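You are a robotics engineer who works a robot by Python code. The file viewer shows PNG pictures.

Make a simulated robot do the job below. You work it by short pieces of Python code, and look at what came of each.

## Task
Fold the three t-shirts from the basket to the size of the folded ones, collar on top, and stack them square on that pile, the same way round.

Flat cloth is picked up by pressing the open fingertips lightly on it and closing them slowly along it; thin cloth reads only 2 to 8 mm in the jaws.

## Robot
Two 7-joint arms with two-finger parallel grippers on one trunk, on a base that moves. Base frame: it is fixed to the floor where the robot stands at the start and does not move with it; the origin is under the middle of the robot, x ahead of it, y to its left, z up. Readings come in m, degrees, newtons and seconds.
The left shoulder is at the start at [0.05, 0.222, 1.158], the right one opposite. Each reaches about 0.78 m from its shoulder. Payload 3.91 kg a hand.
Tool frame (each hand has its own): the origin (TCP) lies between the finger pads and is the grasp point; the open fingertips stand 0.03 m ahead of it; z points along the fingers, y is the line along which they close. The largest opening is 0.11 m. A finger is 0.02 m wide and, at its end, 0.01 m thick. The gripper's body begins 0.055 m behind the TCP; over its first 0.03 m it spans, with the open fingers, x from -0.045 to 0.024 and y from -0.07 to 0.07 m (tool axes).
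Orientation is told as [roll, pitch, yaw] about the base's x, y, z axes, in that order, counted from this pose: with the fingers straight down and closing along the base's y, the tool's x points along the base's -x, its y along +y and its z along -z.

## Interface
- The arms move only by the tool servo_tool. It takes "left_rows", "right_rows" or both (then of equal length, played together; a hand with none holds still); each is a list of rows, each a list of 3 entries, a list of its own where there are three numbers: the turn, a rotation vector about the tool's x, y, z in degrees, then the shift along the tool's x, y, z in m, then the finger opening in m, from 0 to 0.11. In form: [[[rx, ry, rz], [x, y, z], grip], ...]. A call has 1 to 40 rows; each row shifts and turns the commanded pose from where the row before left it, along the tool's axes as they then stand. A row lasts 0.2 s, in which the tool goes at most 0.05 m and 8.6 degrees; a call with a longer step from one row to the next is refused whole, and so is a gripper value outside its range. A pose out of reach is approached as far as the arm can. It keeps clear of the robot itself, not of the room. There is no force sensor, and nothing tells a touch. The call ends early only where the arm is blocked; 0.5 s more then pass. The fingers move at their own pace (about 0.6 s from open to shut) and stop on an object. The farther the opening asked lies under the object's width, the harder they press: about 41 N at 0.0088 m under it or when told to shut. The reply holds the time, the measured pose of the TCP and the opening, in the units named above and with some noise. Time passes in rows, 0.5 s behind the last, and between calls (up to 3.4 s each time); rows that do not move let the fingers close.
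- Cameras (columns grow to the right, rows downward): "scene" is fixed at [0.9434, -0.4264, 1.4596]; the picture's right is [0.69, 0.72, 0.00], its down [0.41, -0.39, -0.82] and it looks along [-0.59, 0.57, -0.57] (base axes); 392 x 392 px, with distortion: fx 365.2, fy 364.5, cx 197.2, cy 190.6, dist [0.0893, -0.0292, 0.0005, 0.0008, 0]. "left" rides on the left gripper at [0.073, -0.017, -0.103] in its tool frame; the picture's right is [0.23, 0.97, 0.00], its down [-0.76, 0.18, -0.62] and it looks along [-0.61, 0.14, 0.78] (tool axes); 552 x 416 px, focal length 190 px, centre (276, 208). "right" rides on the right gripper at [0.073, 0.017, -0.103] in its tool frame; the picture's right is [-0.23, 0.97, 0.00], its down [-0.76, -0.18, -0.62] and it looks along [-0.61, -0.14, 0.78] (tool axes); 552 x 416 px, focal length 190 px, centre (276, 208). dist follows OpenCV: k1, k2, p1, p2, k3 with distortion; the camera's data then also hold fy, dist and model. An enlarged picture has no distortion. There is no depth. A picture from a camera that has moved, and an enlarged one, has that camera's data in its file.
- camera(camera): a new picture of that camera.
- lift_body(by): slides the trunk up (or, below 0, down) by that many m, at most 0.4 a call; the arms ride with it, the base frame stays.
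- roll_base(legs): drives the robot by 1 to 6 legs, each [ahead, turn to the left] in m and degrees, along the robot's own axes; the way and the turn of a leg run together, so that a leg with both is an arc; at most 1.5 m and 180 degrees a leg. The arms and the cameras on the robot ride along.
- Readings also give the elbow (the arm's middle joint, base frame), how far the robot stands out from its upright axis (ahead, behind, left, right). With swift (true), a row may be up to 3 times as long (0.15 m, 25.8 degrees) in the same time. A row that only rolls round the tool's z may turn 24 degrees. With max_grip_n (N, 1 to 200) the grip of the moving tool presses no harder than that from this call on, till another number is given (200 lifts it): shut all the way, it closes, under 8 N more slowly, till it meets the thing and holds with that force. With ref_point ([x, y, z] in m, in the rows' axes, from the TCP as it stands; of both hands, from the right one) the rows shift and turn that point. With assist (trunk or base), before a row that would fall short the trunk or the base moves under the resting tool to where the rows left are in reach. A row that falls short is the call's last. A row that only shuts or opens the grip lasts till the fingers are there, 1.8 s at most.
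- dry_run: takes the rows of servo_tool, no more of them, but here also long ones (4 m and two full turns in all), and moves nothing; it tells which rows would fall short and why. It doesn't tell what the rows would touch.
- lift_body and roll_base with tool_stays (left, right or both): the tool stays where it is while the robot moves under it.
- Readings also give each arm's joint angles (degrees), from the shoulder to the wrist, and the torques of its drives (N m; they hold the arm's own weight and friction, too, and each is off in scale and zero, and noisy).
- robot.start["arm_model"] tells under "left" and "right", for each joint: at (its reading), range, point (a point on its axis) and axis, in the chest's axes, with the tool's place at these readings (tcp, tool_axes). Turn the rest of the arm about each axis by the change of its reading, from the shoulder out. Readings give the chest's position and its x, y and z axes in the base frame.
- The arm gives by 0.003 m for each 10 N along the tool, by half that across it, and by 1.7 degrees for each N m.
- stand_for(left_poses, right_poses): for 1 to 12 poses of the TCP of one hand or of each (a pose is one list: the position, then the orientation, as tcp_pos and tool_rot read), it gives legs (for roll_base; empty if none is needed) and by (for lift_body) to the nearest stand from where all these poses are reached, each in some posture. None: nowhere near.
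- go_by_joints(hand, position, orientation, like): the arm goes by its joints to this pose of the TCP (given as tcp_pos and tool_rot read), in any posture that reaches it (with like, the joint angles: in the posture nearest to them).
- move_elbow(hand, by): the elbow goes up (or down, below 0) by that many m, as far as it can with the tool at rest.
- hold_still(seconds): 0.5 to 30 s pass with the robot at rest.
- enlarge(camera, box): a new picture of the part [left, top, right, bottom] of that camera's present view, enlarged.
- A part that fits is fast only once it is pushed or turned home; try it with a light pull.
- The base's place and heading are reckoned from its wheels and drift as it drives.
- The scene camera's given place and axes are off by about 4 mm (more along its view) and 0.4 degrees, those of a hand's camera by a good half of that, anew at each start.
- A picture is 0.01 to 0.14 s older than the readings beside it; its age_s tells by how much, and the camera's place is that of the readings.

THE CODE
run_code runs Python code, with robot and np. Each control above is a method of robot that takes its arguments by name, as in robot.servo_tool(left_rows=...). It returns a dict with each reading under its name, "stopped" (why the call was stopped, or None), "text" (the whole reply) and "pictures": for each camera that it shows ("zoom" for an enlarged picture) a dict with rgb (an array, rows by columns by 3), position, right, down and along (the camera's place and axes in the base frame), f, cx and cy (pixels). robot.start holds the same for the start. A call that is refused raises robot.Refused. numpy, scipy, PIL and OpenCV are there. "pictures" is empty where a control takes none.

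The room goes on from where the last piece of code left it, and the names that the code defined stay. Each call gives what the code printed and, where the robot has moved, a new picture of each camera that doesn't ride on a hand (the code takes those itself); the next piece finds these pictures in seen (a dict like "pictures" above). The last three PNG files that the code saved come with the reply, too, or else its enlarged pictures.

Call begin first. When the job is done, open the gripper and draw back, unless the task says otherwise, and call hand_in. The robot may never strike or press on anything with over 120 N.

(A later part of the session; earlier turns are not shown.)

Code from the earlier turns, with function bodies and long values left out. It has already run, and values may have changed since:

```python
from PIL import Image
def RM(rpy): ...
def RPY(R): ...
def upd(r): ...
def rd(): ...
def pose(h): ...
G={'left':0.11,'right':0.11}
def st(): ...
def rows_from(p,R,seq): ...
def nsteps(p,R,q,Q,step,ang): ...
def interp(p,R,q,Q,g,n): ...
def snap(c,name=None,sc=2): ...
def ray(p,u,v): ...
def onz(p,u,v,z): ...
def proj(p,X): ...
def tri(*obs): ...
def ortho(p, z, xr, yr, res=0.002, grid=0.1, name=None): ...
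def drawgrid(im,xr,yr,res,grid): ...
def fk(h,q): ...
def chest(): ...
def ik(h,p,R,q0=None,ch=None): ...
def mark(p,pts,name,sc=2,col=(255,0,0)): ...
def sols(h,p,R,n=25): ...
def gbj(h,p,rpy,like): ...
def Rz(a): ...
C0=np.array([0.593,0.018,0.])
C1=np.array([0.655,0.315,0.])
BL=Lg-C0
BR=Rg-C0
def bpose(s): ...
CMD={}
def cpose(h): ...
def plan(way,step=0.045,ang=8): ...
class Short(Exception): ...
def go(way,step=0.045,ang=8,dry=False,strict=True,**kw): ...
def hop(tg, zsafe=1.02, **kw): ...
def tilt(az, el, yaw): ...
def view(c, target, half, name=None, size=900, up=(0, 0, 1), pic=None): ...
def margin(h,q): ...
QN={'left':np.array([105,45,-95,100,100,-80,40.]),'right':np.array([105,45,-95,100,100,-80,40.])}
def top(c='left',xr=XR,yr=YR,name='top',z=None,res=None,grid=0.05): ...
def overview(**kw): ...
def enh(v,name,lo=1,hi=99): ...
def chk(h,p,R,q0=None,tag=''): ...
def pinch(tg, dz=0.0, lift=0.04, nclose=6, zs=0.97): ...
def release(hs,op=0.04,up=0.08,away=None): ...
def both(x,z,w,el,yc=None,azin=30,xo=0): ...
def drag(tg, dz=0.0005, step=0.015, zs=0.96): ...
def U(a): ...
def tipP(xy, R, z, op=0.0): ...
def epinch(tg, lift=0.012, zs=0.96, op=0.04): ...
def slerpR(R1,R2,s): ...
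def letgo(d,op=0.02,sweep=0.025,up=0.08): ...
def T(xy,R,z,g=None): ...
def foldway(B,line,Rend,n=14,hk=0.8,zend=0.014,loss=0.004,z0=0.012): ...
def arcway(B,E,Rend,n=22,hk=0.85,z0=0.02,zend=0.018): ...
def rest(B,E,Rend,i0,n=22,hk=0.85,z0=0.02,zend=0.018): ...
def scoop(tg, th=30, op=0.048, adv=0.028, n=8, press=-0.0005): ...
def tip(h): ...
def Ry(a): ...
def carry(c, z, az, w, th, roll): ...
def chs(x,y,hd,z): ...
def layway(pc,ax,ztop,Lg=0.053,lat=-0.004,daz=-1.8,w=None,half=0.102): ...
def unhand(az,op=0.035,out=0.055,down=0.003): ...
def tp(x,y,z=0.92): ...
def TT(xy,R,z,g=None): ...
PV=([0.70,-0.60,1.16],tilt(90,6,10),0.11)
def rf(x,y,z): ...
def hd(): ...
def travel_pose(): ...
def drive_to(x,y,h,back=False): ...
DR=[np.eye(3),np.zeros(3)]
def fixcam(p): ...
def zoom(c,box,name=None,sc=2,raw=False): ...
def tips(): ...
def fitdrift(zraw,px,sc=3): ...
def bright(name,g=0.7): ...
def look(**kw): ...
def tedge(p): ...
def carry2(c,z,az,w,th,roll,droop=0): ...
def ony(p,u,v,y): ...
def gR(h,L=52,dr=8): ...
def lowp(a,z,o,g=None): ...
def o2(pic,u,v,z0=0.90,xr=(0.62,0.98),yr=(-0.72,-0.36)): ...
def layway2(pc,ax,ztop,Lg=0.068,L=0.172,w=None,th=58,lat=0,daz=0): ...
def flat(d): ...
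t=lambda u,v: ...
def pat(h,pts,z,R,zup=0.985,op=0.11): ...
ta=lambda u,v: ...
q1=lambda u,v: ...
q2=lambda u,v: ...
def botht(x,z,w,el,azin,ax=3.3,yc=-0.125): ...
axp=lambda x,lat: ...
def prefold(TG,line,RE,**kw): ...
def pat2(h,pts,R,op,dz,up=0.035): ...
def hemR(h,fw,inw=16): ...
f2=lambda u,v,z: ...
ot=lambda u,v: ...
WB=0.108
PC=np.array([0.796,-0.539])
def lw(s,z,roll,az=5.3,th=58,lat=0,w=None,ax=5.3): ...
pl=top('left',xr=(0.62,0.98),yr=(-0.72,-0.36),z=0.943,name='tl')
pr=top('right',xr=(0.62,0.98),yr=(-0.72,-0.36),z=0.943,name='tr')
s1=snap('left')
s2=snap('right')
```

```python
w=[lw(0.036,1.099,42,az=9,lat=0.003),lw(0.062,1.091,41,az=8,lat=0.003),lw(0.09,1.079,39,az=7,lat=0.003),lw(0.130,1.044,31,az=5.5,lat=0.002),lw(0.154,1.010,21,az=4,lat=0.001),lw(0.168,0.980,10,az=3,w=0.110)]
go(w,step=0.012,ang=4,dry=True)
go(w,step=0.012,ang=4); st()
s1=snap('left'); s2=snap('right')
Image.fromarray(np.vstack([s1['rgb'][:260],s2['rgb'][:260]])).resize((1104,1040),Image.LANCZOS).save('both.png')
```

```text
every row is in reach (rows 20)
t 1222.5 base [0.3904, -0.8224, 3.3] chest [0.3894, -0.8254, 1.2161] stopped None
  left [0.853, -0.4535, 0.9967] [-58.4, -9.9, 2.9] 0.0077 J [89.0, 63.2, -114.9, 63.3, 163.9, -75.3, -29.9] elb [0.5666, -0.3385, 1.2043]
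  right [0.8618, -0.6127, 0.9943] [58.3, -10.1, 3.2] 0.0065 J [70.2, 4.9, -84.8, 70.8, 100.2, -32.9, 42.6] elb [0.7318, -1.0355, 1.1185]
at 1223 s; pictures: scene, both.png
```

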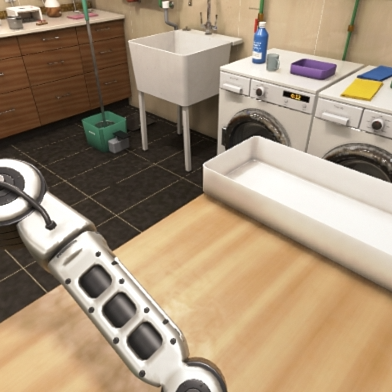

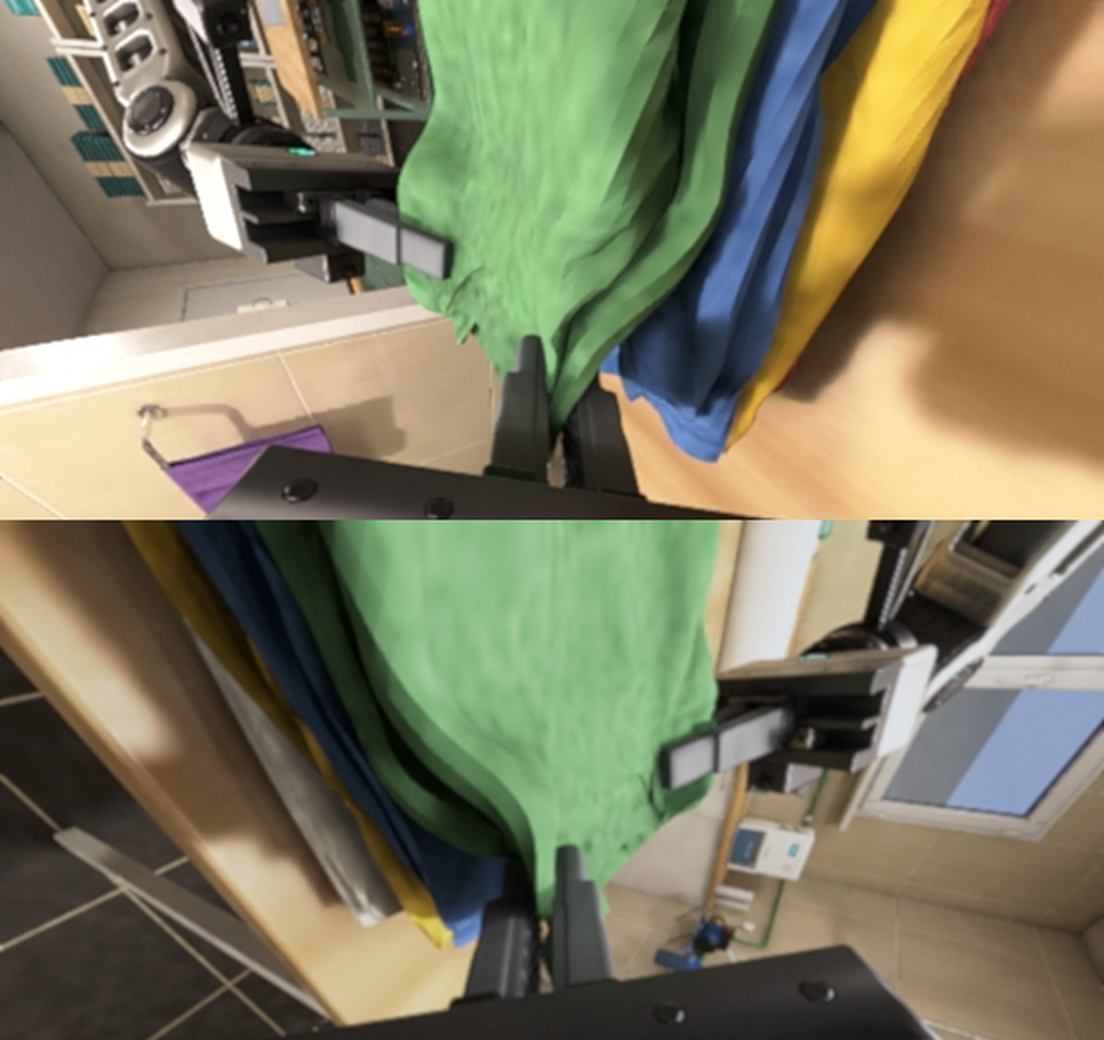

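```python
go([lw(0.175,0.966,4,az=2.5,w=0.111),lw(0.177,0.956,0,az=2.5,w=0.112)],step=0.006,ang=3)
G['left']=G['right']=0.006
unhand(2.5); st()
go({'left':([0.68,-0.34,1.14],tilt(-90,25,-30),0.11),'right':([0.79,-0.66,1.15],tilt(90,25,10),0.11)})
PV2=([0.70,-0.60,1.19],PV[1],0.11)
go({'right':PV2}); st()
p_top=top('right',xr=(0.62,0.98),yr=(-0.72,-0.36),z=0.96,name='tr')
go({'right':([0.77,-0.73,1.06],tilt(90,50,0),0.11),'left':([0.74,-0.34,1.06],tilt(-90,50,-5),0.11)})
vl=view('left',[0.80,-0.50,0.93],0.14,'vl'); vr=view('right',[0.80,-0.58,0.93],0.14,'vr')
```

```text
t 1227.8 base [0.3904, -0.8224, 3.3] chest [0.3899, -0.8266, 1.2128] stopped None
  left [0.8344, -0.3905, 1.072] [-57.5, -0.3, 3.2] 0.0348 J [81.6, 65.2, -84.3, 51.7, 144.6, -99.2, -10.7] elb [0.5552, -0.3351, 1.1932]
  right [0.8477, -0.6745, 1.073] [57.6, 0.3, 1.8] 0.0348 J [78.3, 17.1, -81.1, 86.0, 105.6, -42.2, 57.6] elb [0.7375, -1.1034, 1.1577]
t 1230.5 base [0.3904, -0.8224, 3.3] chest [0.3894, -0.8266, 1.2197] stopped None
  left [0.682, -0.338, 1.1415] [-22.3, -11.9, -27.8] 0.1097 J [91.2, 93.7, -73.3, 91.3, 116.8, -108.9, -27.0] elb [0.412, -0.3051, 1.2221]
  right [0.7029, -0.5989, 1.1938] [6.0, -1.0, 10.1] 0.1098 J [116.0, -21.7, -84.3, 62.7, 113.5, -90.9, 80.0] elb [0.6849, -0.9037, 1.34]
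at 1233 s; pictures: scene, tr.png, vl.png, vr.png
```

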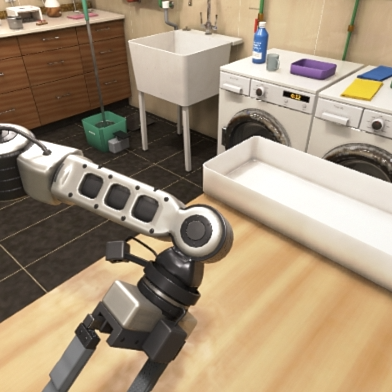

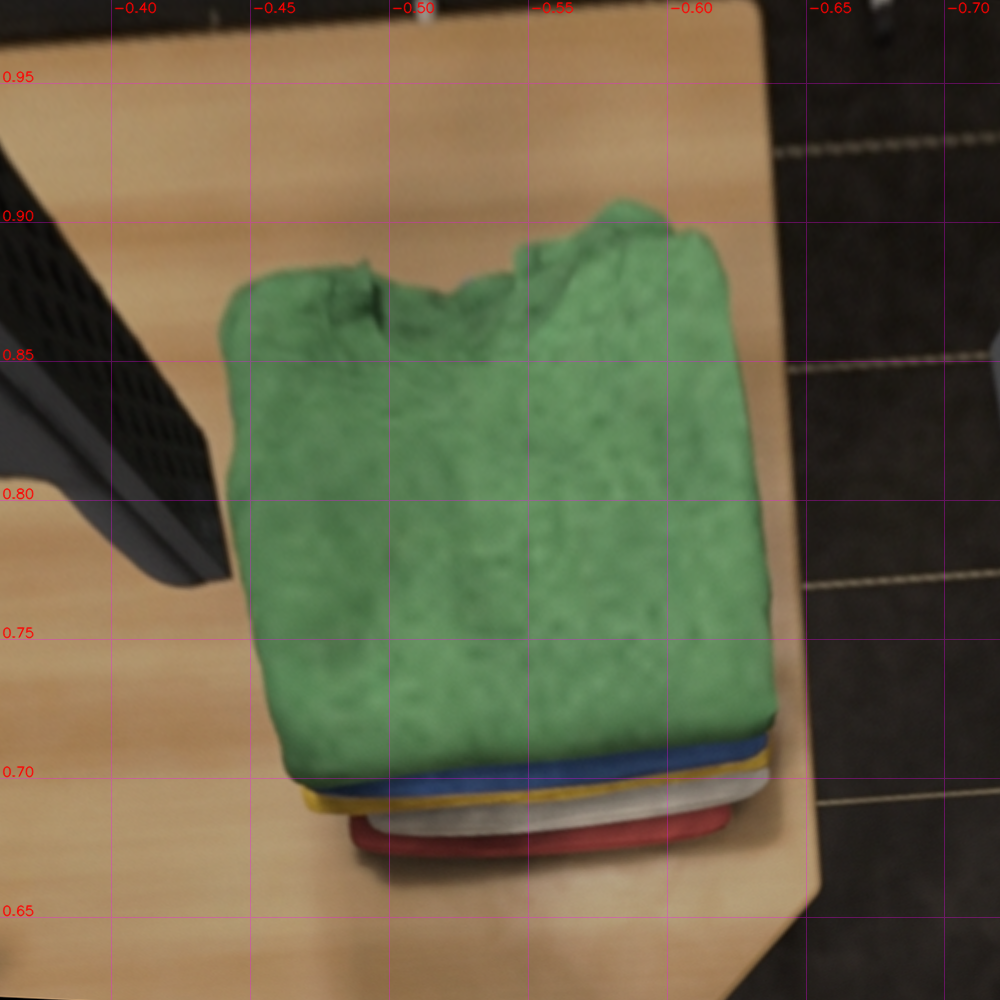

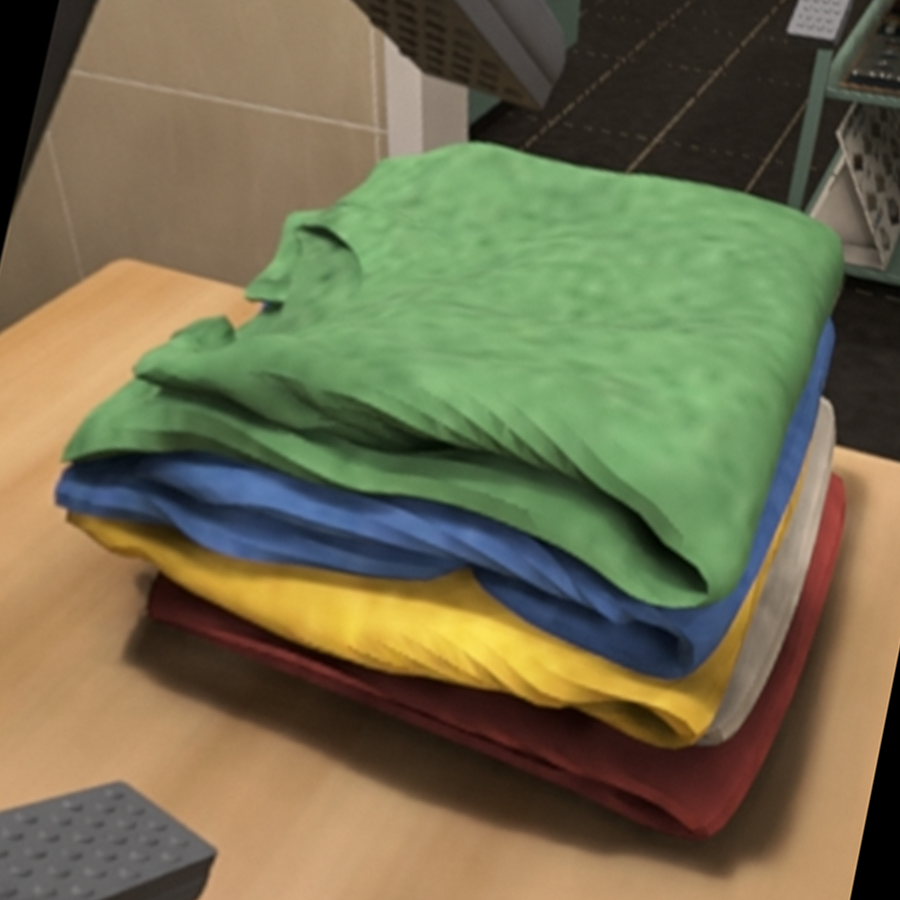

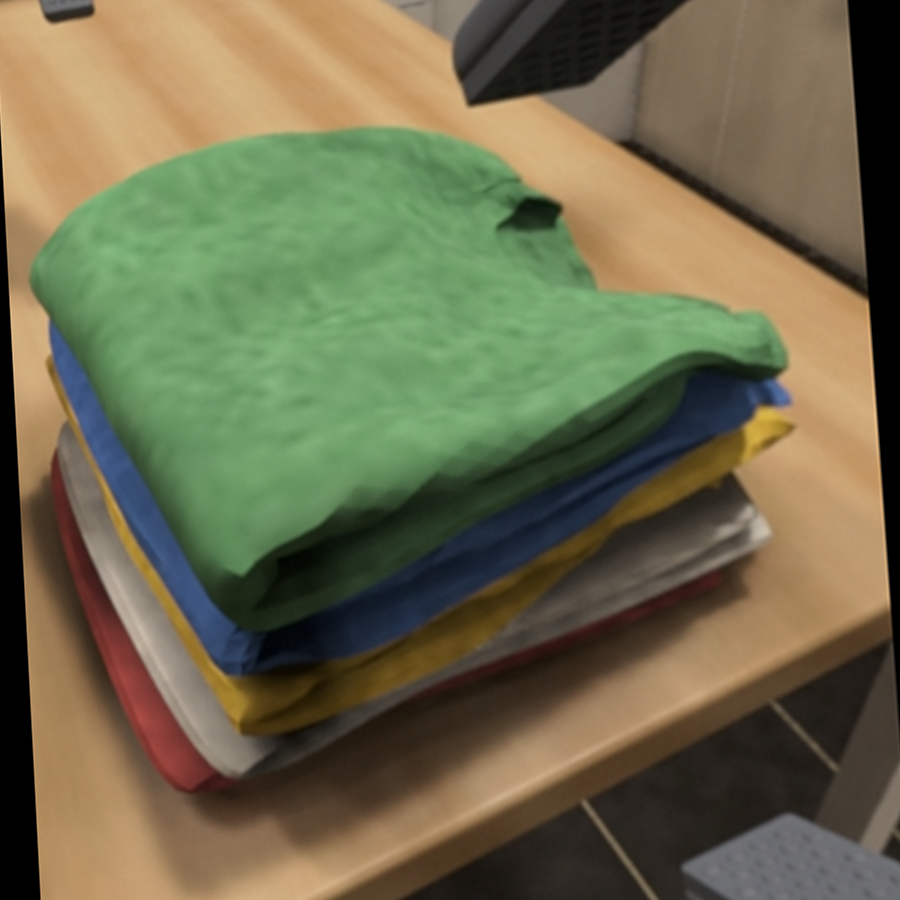

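```python
go({'right':([0.75,-0.77,1.10],tilt(90,45,0),0.11)})
Rp=tilt(5,15,5)
w=[{'left':TT([0.74,-0.42],tilt(-40,20,0),1.09,0.11)},{'left':TT([0.76,-0.535],Rp,1.04,0.11)}]+pat('left',[(-0.062,0.0),(-0.018,0.010),(0.028,0.010),(0.028,-0.010),(-0.022,-0.010)],0.938,Rp,zup=1.015)
go(w[:12],dry=True)
go(w)
go([{'left':([0.72,-0.33,1.11],tilt(-90,45,-5),0.11)},{'left':([0.74,-0.34,1.06],tilt(-90,50,-5),0.11),'right':([0.77,-0.73,1.06],tilt(90,50,0),0.11)}])
vl=view('left',[0.80,-0.50,0.93],0.14,'vl'); vr=view('right',[0.80,-0.58,0.93],0.14,'vr')
go({'left':([0.68,-0.34,1.14],tilt(-90,25,-30),0.11),'right':([0.76,-0.68,1.15],tilt(90,25,10),0.11)})
go({'right':PV2})
p_top=top('right',xr=(0.62,0.98),yr=(-0.72,-0.36),z=0.955,name='tr')
```

```text
every row is in reach (rows 36)
at 1255 s; pictures: scene, vl.png, vr.png, tr.png
```

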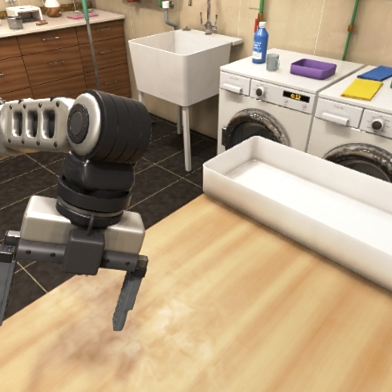

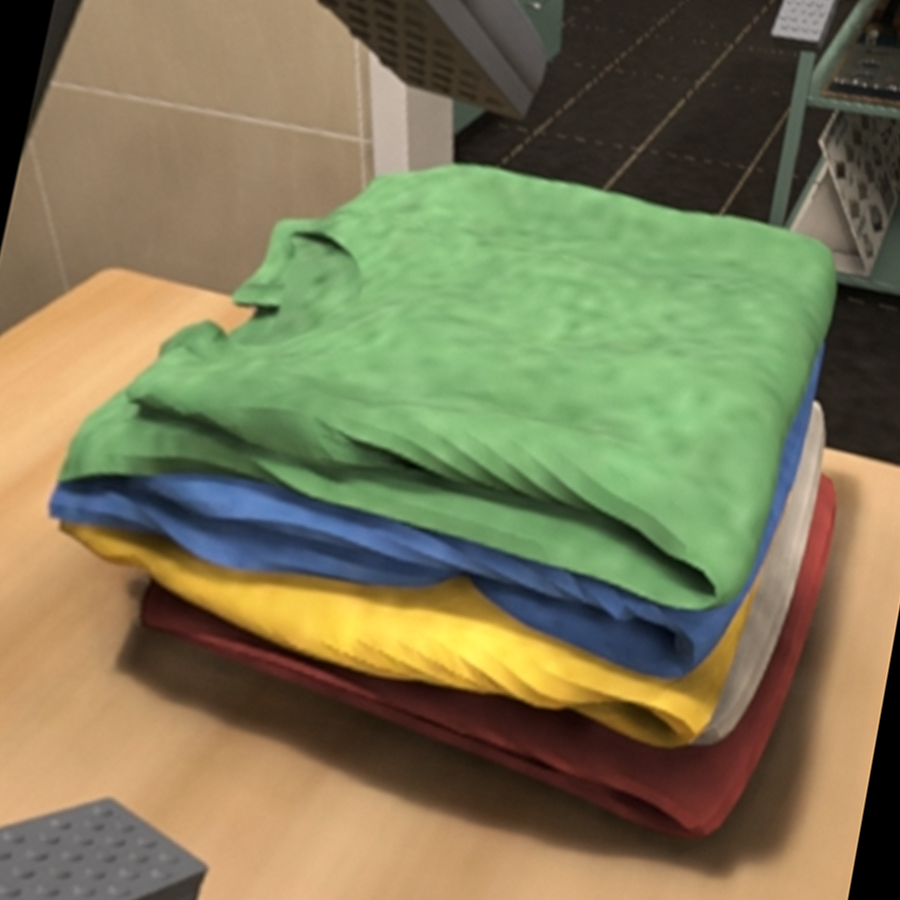

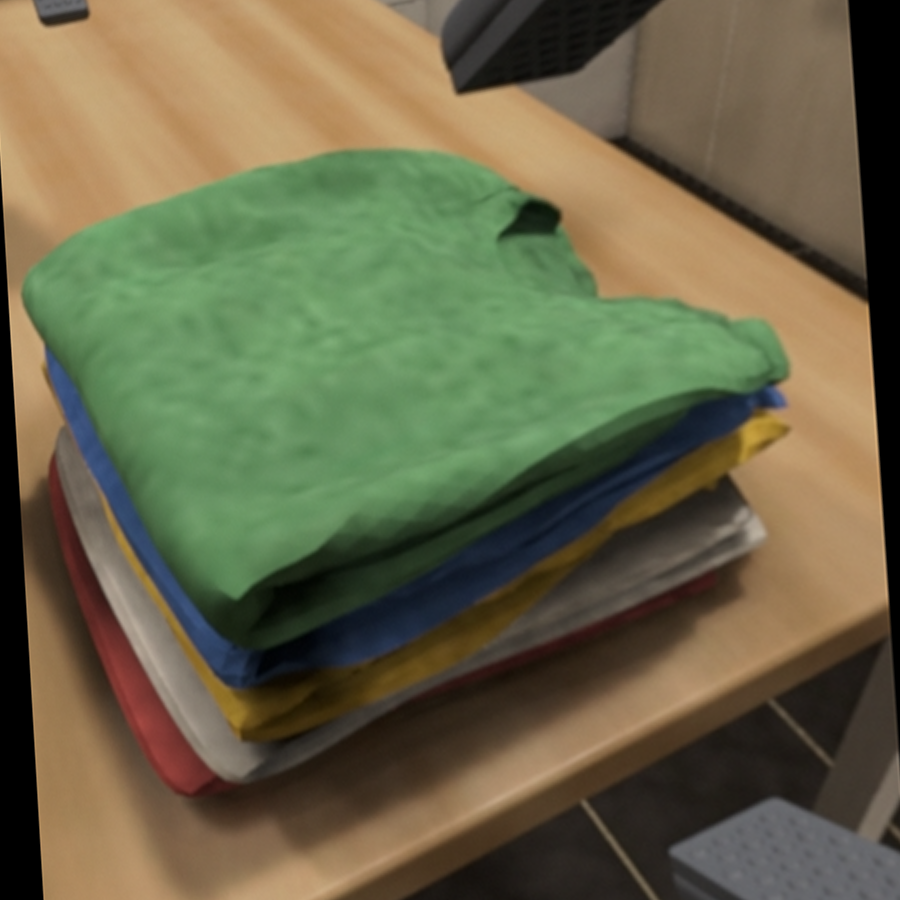

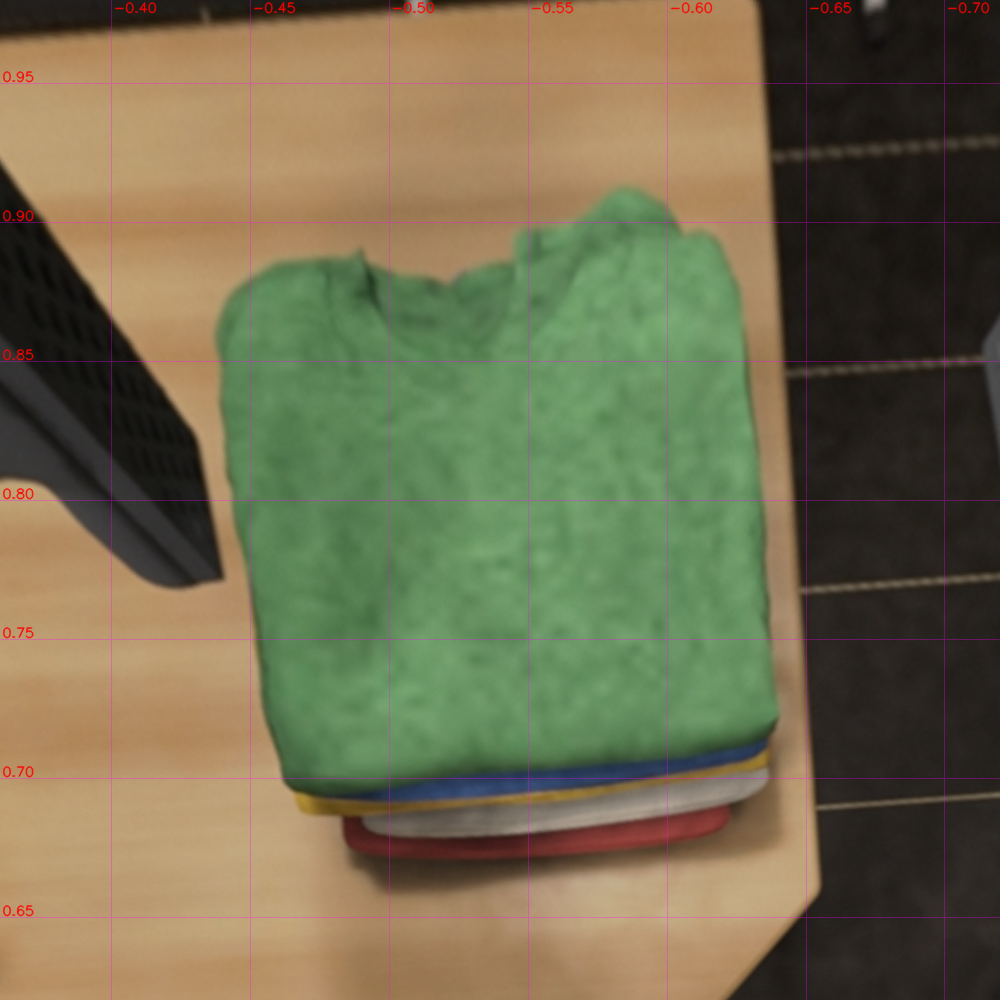

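```python
r=upd(robot.lift_body(by=0.02)); CMD.clear()
go({'left':(rf(0.40,0.40,1.18),[0,0,hd()-10],0.11)})
go({'right':(rf(0.40,0.0,1.18),[0,0,hd()+15],0.11)})
go({'left':(rf(0.40,0.22,1.18),[0,0,hd()-10],0.11),'right':(rf(0.42,-0.15,1.18),[0,0,hd()+15],0.11)})
r=upd(robot.roll_base(legs=[[-0.145,0]])); CMD.clear(); print(r['stopped'])
drive_to(-0.05,-0.025,20,back=True); st()
r=upd(robot.roll_base(legs=[[0.14,0]])); CMD.clear(); print(r['stopped'])
go({'left':([0.54,0.06,1.02],[0,0,-20],0.11),'right':([0.54,-0.24,1.02],[0,0,20],0.11)}); st()
zs=zoom('scene',[0,0,392,392],raw=True)
mark(fixcam(zs),tips(),'m',sc=3); print([ ((proj(fixcam(zs),t)+0.5)*3-0.5).round() for t in tips()])
```

```text
None
t 1274.4 base [-0.0216, -0.031, 19.7] chest [-0.0228, -0.0307, 1.2433] stopped None
  left [0.2794, 0.309, 1.1779] [0.1, 0.1, 9.9] 0.1097 J [100.1, 52.1, -78.2, 109.5, 102.8, -106.6, 49.9] elb [0.0541, 0.4732, 1.2812]
  right [0.4247, -0.028, 1.179] [-0.1, 0.1, 35.5] 0.1098 J [109.9, 39.6, -91.6, 102.4, 107.5, -97.7, 48.3] elb [0.3729, -0.3058, 1.3235]
None
t 1278.2 base [0.1092, 0.0155, 19.9] chest [0.108, 0.0166, 1.2435] stopped None
  left [0.5402, 0.0584, 1.0211] [0.1, -0.3, -19.8] 0.1097 J [86.6, -5.6, -92.0, 73.2, 87.0, -87.3, 39.3] elb [0.3738, 0.2967, 1.2225]
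  right [0.5384, -0.2381, 1.0201] [0.0, -0.4, 20.2] 0.1098 J [93.6, 91.3, -100.3, 123.3, 86.0, -84.2, 31.9] elb [0.346, -0.4548, 1.2419]
[array([739., 581.]), array([593., 622.]), array([369., 752.]), array([238., 894.])]
at 1278 s; pictures: scene, m.png
```

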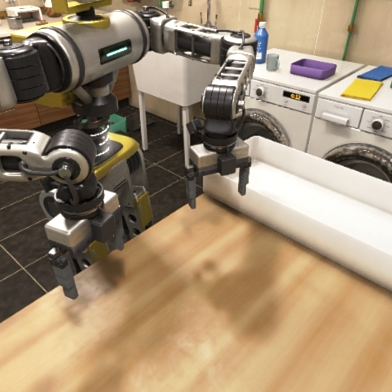

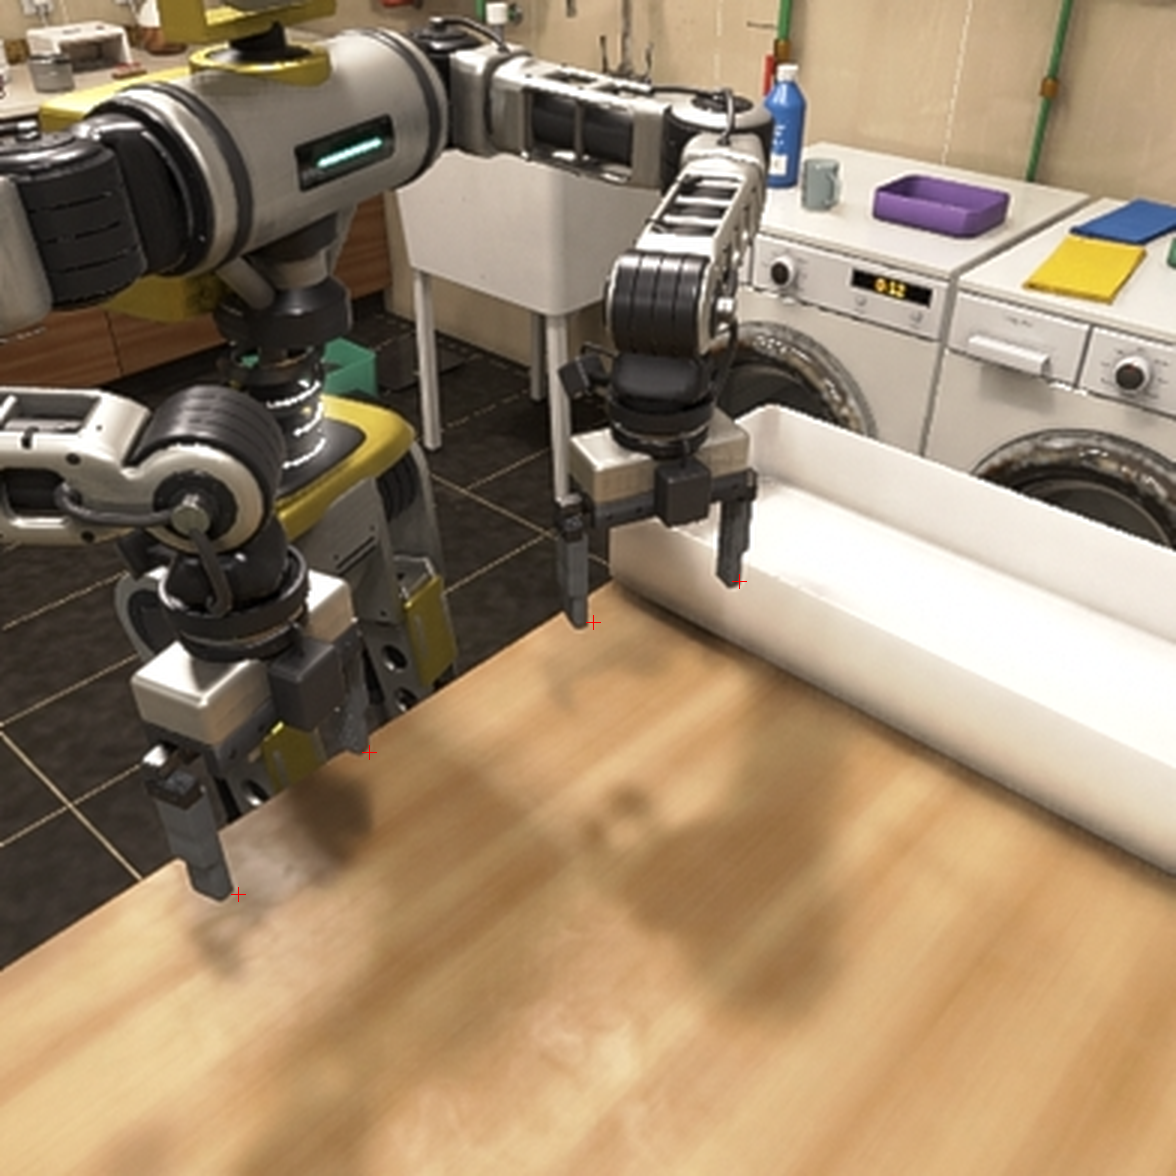

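```python
fitdrift(zs,[(729,581),(578,623),(355,749),(219,893)])
toO=lambda X:DR[0]@np.array(X)+DR[1]
dth=np.degrees(np.arctan2(DR[0][1,0],DR[0][0,0]))
print(C0,C1,BL,BR,toO([0.112,0.04,0]))
ch=(np.r_[toO([0.112,0.04,0])[:2],1.238],Rz(20+dth))
for h,offs in(('left',(0,-180)),('right',(0,180))):
    for off in offs:
        q=QN[h].copy(); out=[]
        P,rp=bpose(1)[h]; yw=rp[2]+off
        q[6]=np.clip(40+(yw-20)*(1 if h=='left' else -1),-150,150)
        for s in (1,0.8,0.6,0.4,0.2,0):
            P,rp=bpose(s)[h]; q,e=ik(h,toO(P),RM([0,0,rp[2]+off+dth]),q,ch); out.append((s,q.round().tolist(),round(e,1)))
        print(h,off); [print('   ',o) for o in out]
for s in (1,0.8,0.6,0.4,0.3,0.2,0.1,0):
    C=C0+(C1-C0)*s; print(s,[ (C+Rz(3.8+90.5*s)@[a*0.1275,b*0.3275,0])[:2].round(3).tolist() for a in(-1,1) for b in(-1,1)])
```

```text
theta 0.03492774744094845 t [0.0292 0.0047 0.    ] res [[-0.0001 -0.0011]
 [-0.0001  0.0022]
 [ 0.0005 -0.0016]
 [-0.0003  0.0004]] shift at work [0.0293 0.005  0.    ]
[0.593 0.018 0.   ] [0.655 0.315 0.   ] [-0.028  0.327  0.955] [-0.128  0.012  0.955] [0.1412 0.0447 0.    ]
left 0
    (1, [86.0, 49.0, -108.0, 135.0, 73.0, -77.0, 162.0], np.float64(0.0))
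    (0.8, [88.0, 58.0, -110.0, 134.0, 73.0, -75.0, 135.0], np.float64(0.0))
    (0.6, [90.0, 61.0, -111.0, 127.0, 77.0, -74.0, 106.0], np.float64(0.0))
    (0.4, [91.0, 55.0, -109.0, 114.0, 83.0, -73.0, 81.0], np.float64(0.0))
    (0.2, [89.0, 42.0, -106.0, 96.0, 88.0, -73.0, 57.0], np.float64(0.0))
    (0, [87.0, 24.0, -103.0, 72.0, 92.0, -75.0, 32.0], np.float64(0.0))
left -180
    (1, [86.0, 49.0, -108.0, 135.0, 73.0, -77.0, -18.0], np.float64(0.0))
    (0.8, [88.0, 58.0, -110.0, 134.0, 73.0, -75.0, -45.0], np.float64(0.0))
    (0.6, [90.0, 61.0, -111.0, 127.0, 77.0, -74.0, -74.0], np.float64(0.0))
    (0.4, [91.0, 55.0, -109.0, 114.0, 83.0, -73.0, -99.0], np.float64(0.0))
    (0.2, [89.0, 42.0, -106.0, 96.0, 88.0, -73.0, -123.0], np.float64(0.0))
    (0, [87.0, 24.0, -103.0, 72.0, 92.0, -75.0, -148.0], np.float64(0.0))
right 0
    (1, [86.0, 7.0, -103.0, 54.0, 95.0, -76.0, 63.0], np.float64(0.0))
    (0.8, [89.0, 20.0, -105.0, 82.0, 91.0, -74.0, 95.0], np.float64(0.0))
    (0.6, [90.0, 28.0, -107.0, 99.0, 87.0, -73.0, 123.0], np.float64(0.0))
    (0.4, [90.0, 34.0, -108.0, 111.0, 83.0, -73.0, 148.0], np.float64(0.0))
    (0.2, [76.0, 40.0, -94.0, 119.0, 75.0, -84.0, 169.0], np.float64(0.0))
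    (0, [33.0, 34.0, -48.0, 125.0, 53.0, -112.0, 169.0], np.float64(12.1))
right 180
    (1, [86.0, 7.0, -103.0, 55.0, 95.0, -76.0, -117.0], np.float64(0.0))
    (0.8, [89.0, 20.0, -105.0, 82.0, 91.0, -74.0, -85.0], np.float64(0.0))
    (0.6, [90.0, 28.0, -107.0, 99.0, 87.0, -73.0, -57.0], np.float64(0.0))
    (0.4, [90.0, 34.0, -108.0, 111.0, 83.0, -73.0, -31.0], np.float64(0.0))
    (0.2, [89.0, 38.0, -108.0, 119.0, 80.0, -74.0, -9.0], np.float64(0.0))
    (0, [88.0, 41.0, -108.0, 125.0, 78.0, -75.0, 11.0], np.float64(0.0))
1 [[0.991, 0.212], [0.338, 0.163], [0.972, 0.467], [0.319, 0.418]]
0.8 [[0.93, 0.054], [0.294, 0.21], [0.991, 0.301], [0.355, 0.458]]
0.6 [[0.841, -0.085], [0.285, 0.261], [0.976, 0.131], [0.42, 0.478]]
0.4 [[0.731, -0.196], [0.31, 0.306], [0.926, -0.032], [0.505, 0.47]]
0.3 [[0.671, -0.239], [0.334, 0.322], [0.889, -0.108], [0.553, 0.454]]
0.2 [[0.609, -0.274], [0.365, 0.334], [0.846, -0.179], [0.602, 0.429]]
0.1 [[0.548, -0.3], [0.402, 0.339], [0.796, -0.243], [0.651, 0.395]]
0 [[0.487, -0.317], [0.444, 0.336], [0.742, -0.3], [0.699, 0.353]]
at 1278 s; pictures: none, as the robot has not moved
```

```python
go({'left':([0.48,0.10,1.12],[0,0,10],0.04),'right':([0.55,-0.18,1.12],[0,0,60],0.04)})
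r=upd(robot.roll_base(legs=[[0.04,0]])); CMD.clear()
def bp(s,dz=0,g=None):
    b=bpose(s); return {h:(toO(b[h][0])+[0,0,dz],RM([0,0,b[h][1][2]+dth+(180 if h=='right' else 0)]),g) for h in b}
w=[{'left':([0.42,0.26,1.12],[0,0,50],0.04),'right':([0.62,0.0,1.12],[0,0,125],0.04)},bp(1,0.12,0.04),bp(1,0.075,0.04)]
go(w,dry=True); go(w); st()
pl=top('left',xr=(0.27,0.47),yr=(0.18,0.38),z=0.949,name='tl',grid=0.02)
pr=top('right',xr=(0.56,0.76),yr=(0.10,0.30),z=0.949,name='tr',grid=0.02)
print(bp(1))
```

```text
every row is in reach (rows 19)
t 1285.1 base [0.1467, 0.029, 20.0] chest [0.1479, 0.0299, 1.2381] stopped None
  left [0.3562, 0.2873, 1.0362] [0.0, 0.1, 94.4] 0.0393 J [87.1, 55.4, -90.0, 139.4, 87.3, -89.6, 158.5] elb [0.2139, 0.5348, 1.2251]
  right [0.6742, 0.1932, 1.0334] [0.2, -0.1, -175.9] 0.0395 J [90.7, 5.2, -95.0, 54.6, 93.4, -86.7, -114.9] elb [0.5535, -0.0696, 1.2399]
{'left': (array([0.3573, 0.289 , 0.956 ]), array([[ 0.0756, -0.9971,  0.    ],
       [-0.9971, -0.0756,  0.    ],
       [ 0.    ,  0.    , -1.    ]]), None), 'right': (array([0.6732, 0.192 , 0.956 ]), array([[ 0.9971,  0.0756,  0.    ],
       [ 0.0756, -0.9971,  0.    ],
       [ 0.    ,  0.    , -1.    ]]), None)}
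at 1285 s; pictures: scene, tl.png, tr.png
```

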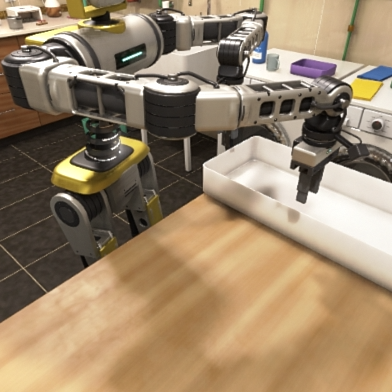

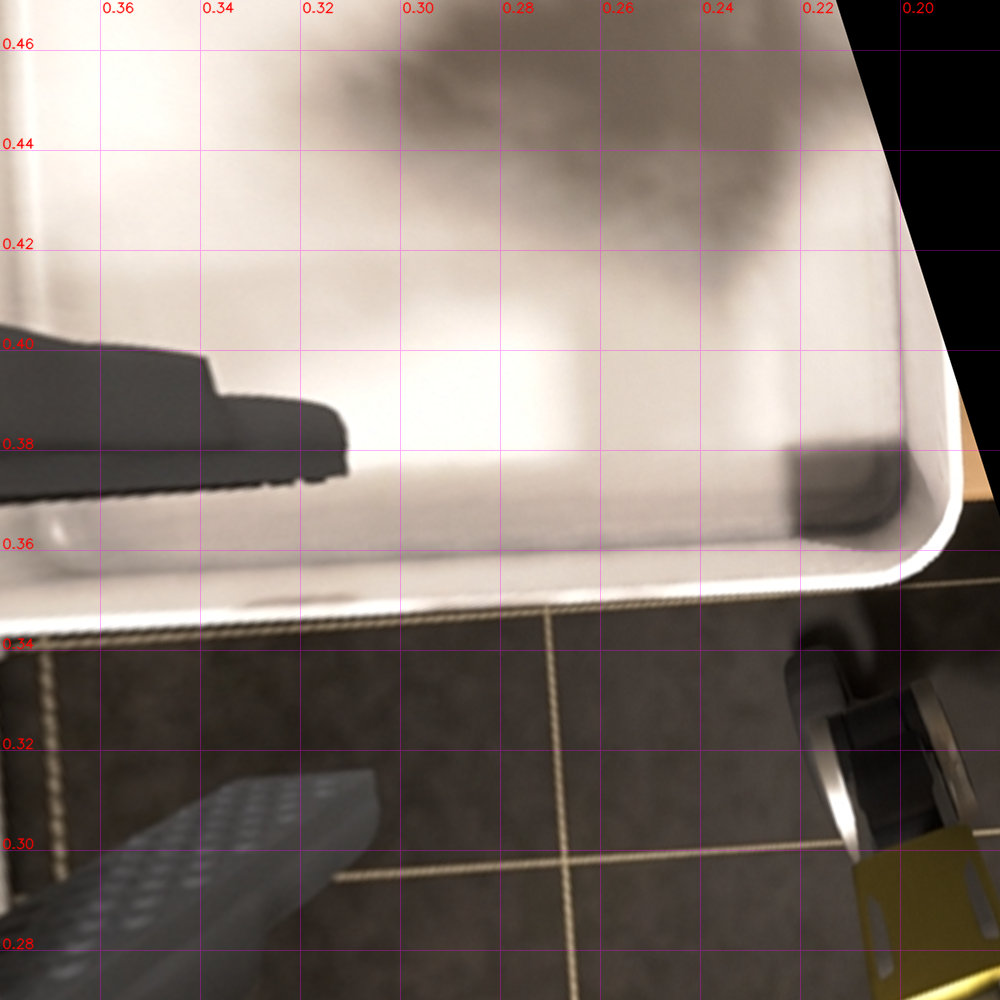

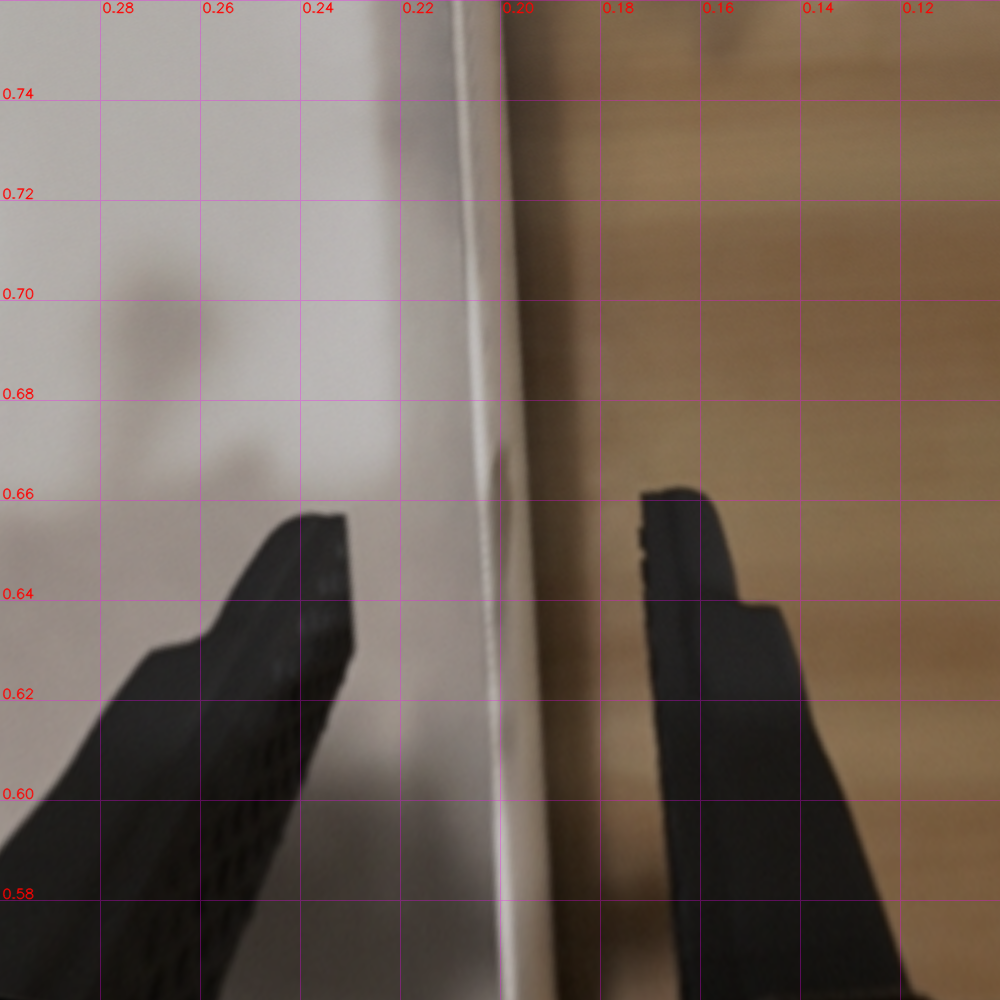

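```python
Cc=np.array([0.675,0.333,0]); Ct=toO(C0); Ct[2]=0; Y1=93.1; Y0=3.8+dth
GL=np.array([0.3497,0.289,0.955])-Cc; GR=np.array([0.673,0.2040,0.955])-Cc
def bq(s,dz=0,g=None):   # s=0 now, 1 back home
    C=Cc+(Ct-Cc)*s; a=(Y0-Y1)*s
    return {'left':(C+Rz(a)@GL+[0,0,dz],RM([0,0,Y1+a]),g),'right':(C+Rz(a)@GR+[0,0,dz],RM([0,0,Y1+90+a]),g)}
go([bq(0,0.05,0.04),{**bq(0,0,0.04),'step':0.012}])
go([bq(s,0.001) for s in np.linspace(0.1,1,10)],step=0.2,ang=30,dry=True)
a=view('left',[0.35,0.289,0.94],0.05); b=view('right',[0.673,0.204,0.94],0.05)
Image.fromarray(np.hstack([a['rgb'],b['rgb']])).resize((1400,700)).save('v0.png')
go([{'left':(None,None,0.0),'right':(None,None,0.0),'n':8}],max_grip_n=25); st()
```

```text
every row is in reach (rows 10)
t 1290.4 base [0.1467, 0.029, 20.0] chest [0.148, 0.0299, 1.2381] stopped None
  left [0.3508, 0.2903, 0.9543] [0.1, 0.1, 93.1] 0.0027 J [75.1, 55.6, -98.0, 136.7, 69.4, -82.4, 156.3] elb [0.2074, 0.5329, 1.1857]
  right [0.6723, 0.2038, 0.9555] [0.0, 0.0, -176.7] 0.003 J [82.4, 1.3, -96.3, 47.9, 88.6, -80.1, -116.2] elb [0.5452, -0.0467, 1.1979]
at 1290 s; pictures: scene, v0.png
```

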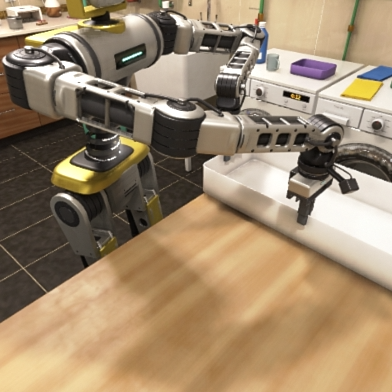

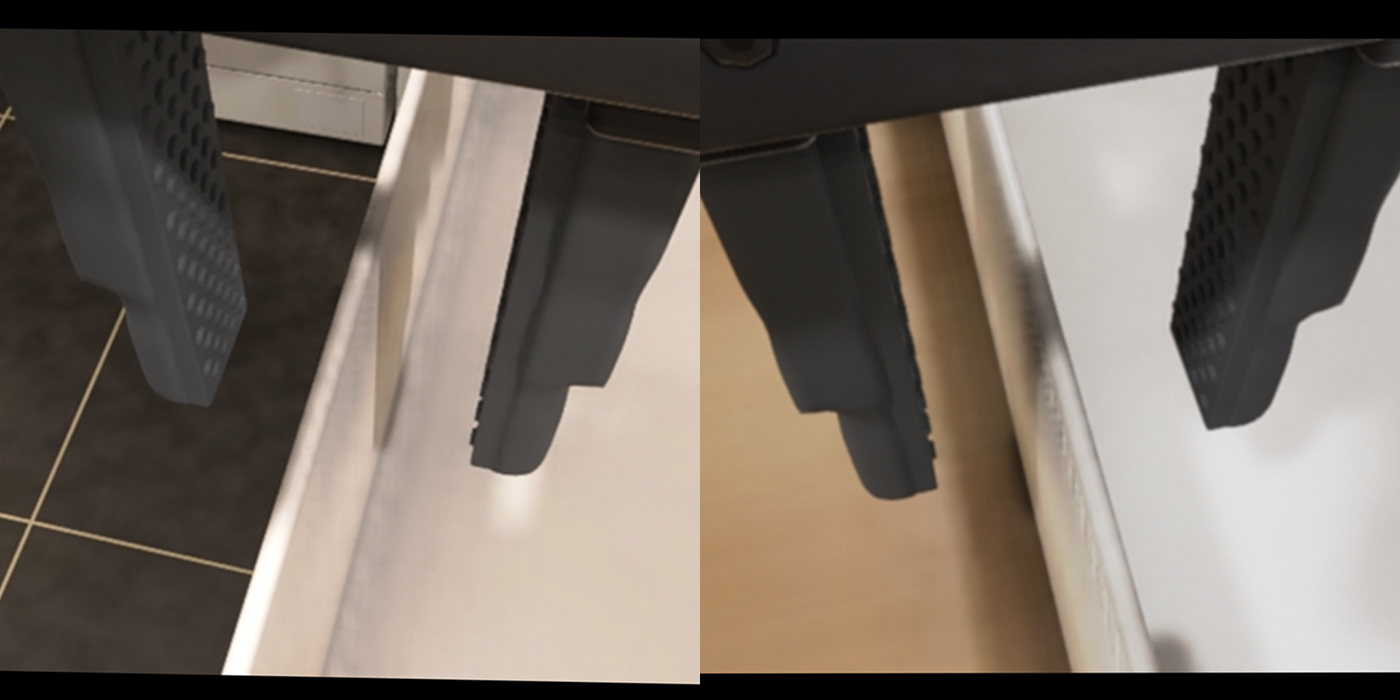

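```python
go([bq(s,0.001) for s in np.arange(1,21)/40],step=0.02,ang=3); st()
```

```text
t 1294.9 base [0.1467, 0.029, 20.0] chest [0.1465, 0.0297, 1.2376] stopped None
  left [0.3858, 0.3749, 0.9534] [0.0, 0.0, 48.9] 0.0027 J [80.4, 64.3, -99.2, 124.8, 76.2, -77.9, 91.3] elb [0.1656, 0.5505, 1.2074]
  right [0.5555, 0.0888, 0.9561] [-0.2, 0.1, 138.8] 0.003 J [85.1, 29.4, -101.4, 104.4, 82.1, -77.7, -42.8] elb [0.5642, -0.1924, 1.2089]
at 1295 s; pictures: scene
```

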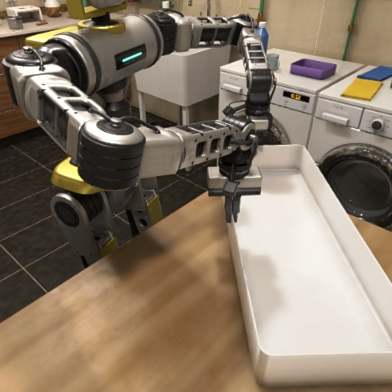

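```python
go([bq(s,0.001) for s in np.arange(21,41)/40]+[bq(1,0)],step=0.02,ang=3); st()
z1=zoom('scene',[0,0,392,392],raw=True)
A=robot.start['pictures']['scene']['rgb']; Bq=z1['rgb']
up=lambda im:np.array(Image.fromarray(im).resize((784,784),Image.LANCZOS))
Image.fromarray(np.hstack([up(A),up(Bq)])).save('cmp.png')
Image.fromarray(((up(A).astype(int)+up(Bq))//2).astype(np.uint8)).save('mix.png')
```

```text
t 1299.3 base [0.1467, 0.029, 20.0] chest [0.1467, 0.0297, 1.2436] stopped None
  left [0.5727, 0.3463, 0.9532] [0.1, 0.3, 4.3] 0.0027 J [81.9, 30.6, -96.3, 80.0, 84.9, -78.9, 34.7] elb [0.3196, 0.4717, 1.2027]
  right [0.4939, 0.0223, 0.9569] [0.0, -0.1, 94.4] 0.003 J [80.7, 41.5, -100.9, 124.8, 74.4, -80.1, 10.8] elb [0.5482, -0.2561, 1.2025]
at 1299 s; pictures: scene, cmp.png, mix.png
```

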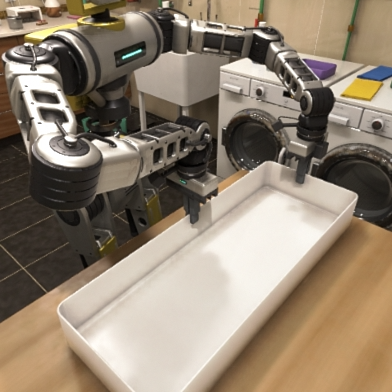

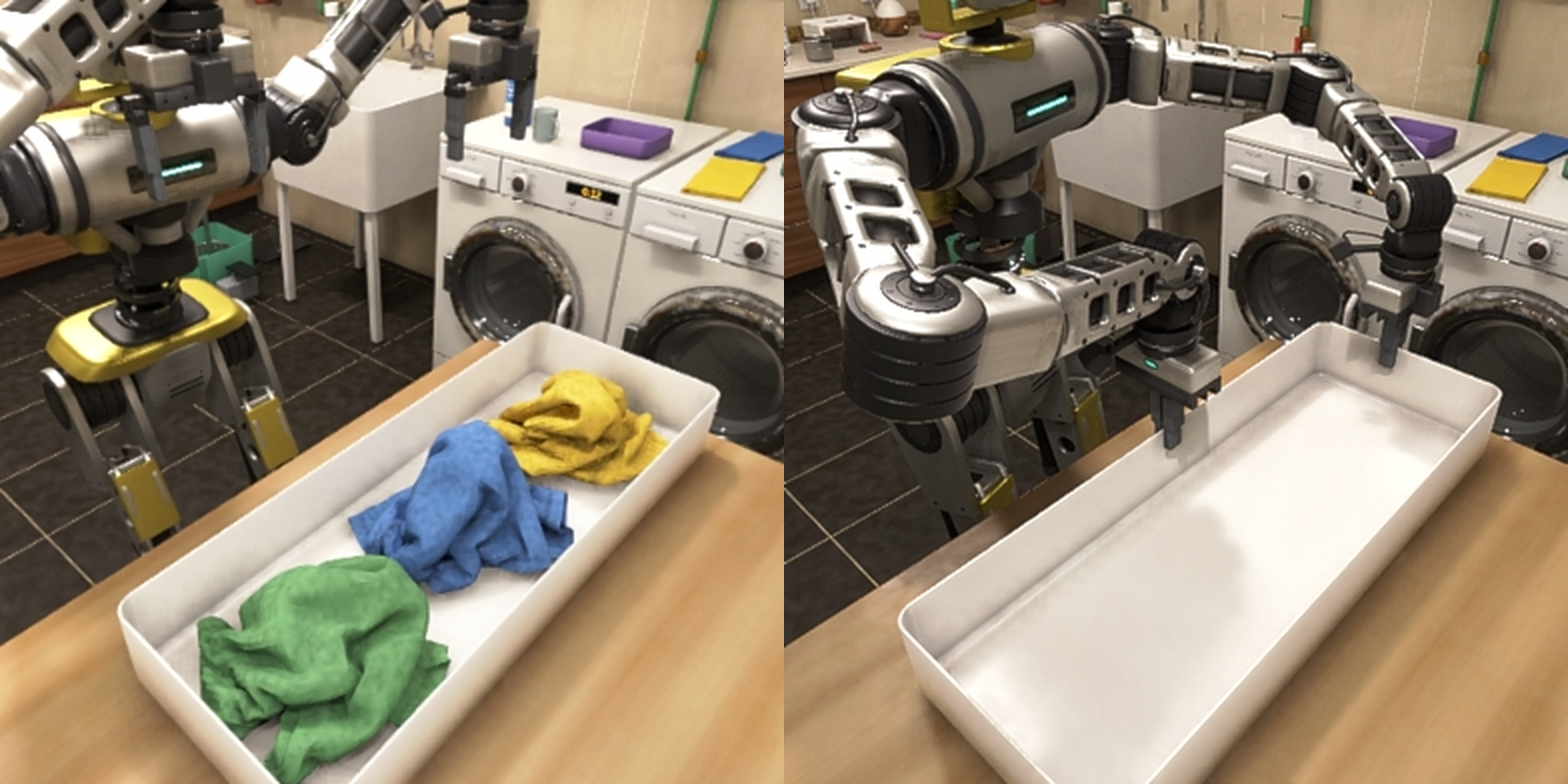

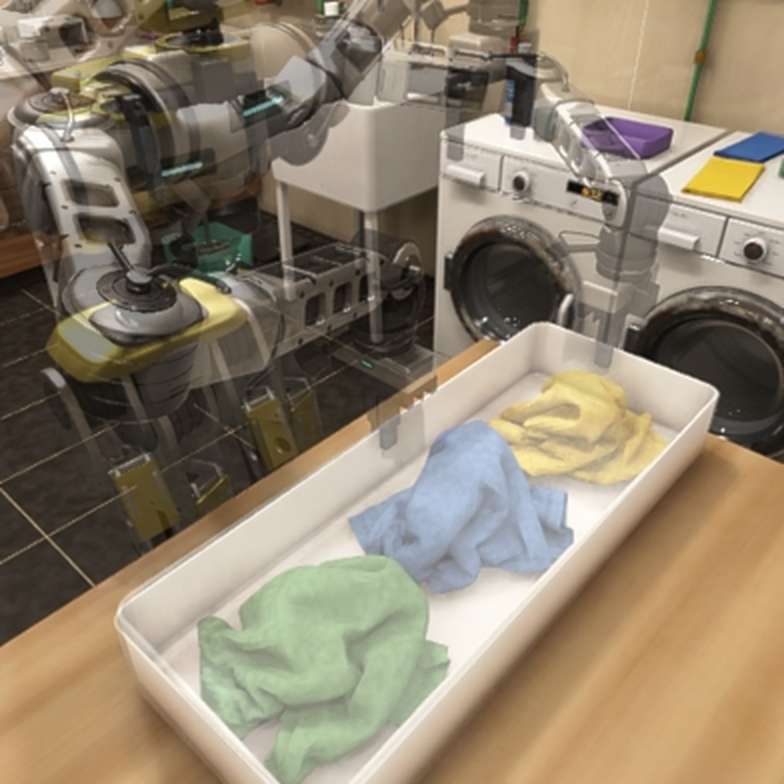

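```python
go([{'left':(None,None,0.04),'right':(None,None,0.04),'n':5},{**bq(1,0.07),'step':0.015},{**bq(1,0.18),'step':0.035}],max_grip_n=200)
go({'left':([0.46,0.30,1.16],[0,0,10],0.11),'right':([0.50,-0.16,1.16],[0,0,40],0.11)})
r=upd(robot.roll_base(legs=[[0,-22]])); CMD.clear(); st()
w={'right':([0.60,-0.46,1.13],tilt(-15,25,-10),0.11)}
go(w,dry=True); go(w)
vf=view('right',[0.805,-0.537,0.92],0.17,'vf')
z1=zoom('scene',[0,0,392,392],raw=True); Bq=z1['rgb']
Image.fromarray(((up(A).astype(int)+up(Bq))//2).astype(np.uint8)).save('mix.png')
```

```text
t 1307.3 base [0.1458, 0.0285, -2.5] chest [0.1466, 0.0294, 1.2439] stopped None
  left [0.5411, 0.1599, 1.1594] [-0.2, 0.1, -12.6] 0.1097 J [102.6, 42.8, -84.0, 111.7, 104.5, -99.8, 60.6] elb [0.4437, 0.4267, 1.2959]
  right [0.4, -0.2808, 1.1599] [0.1, 0.1, 17.2] 0.1098 J [105.4, 83.8, -78.8, 136.7, 111.3, -106.6, 36.5] elb [0.2224, -0.489, 1.2632]
every row is in reach (rows 7)
at 1309 s; pictures: scene, vf.png, mix.png
```

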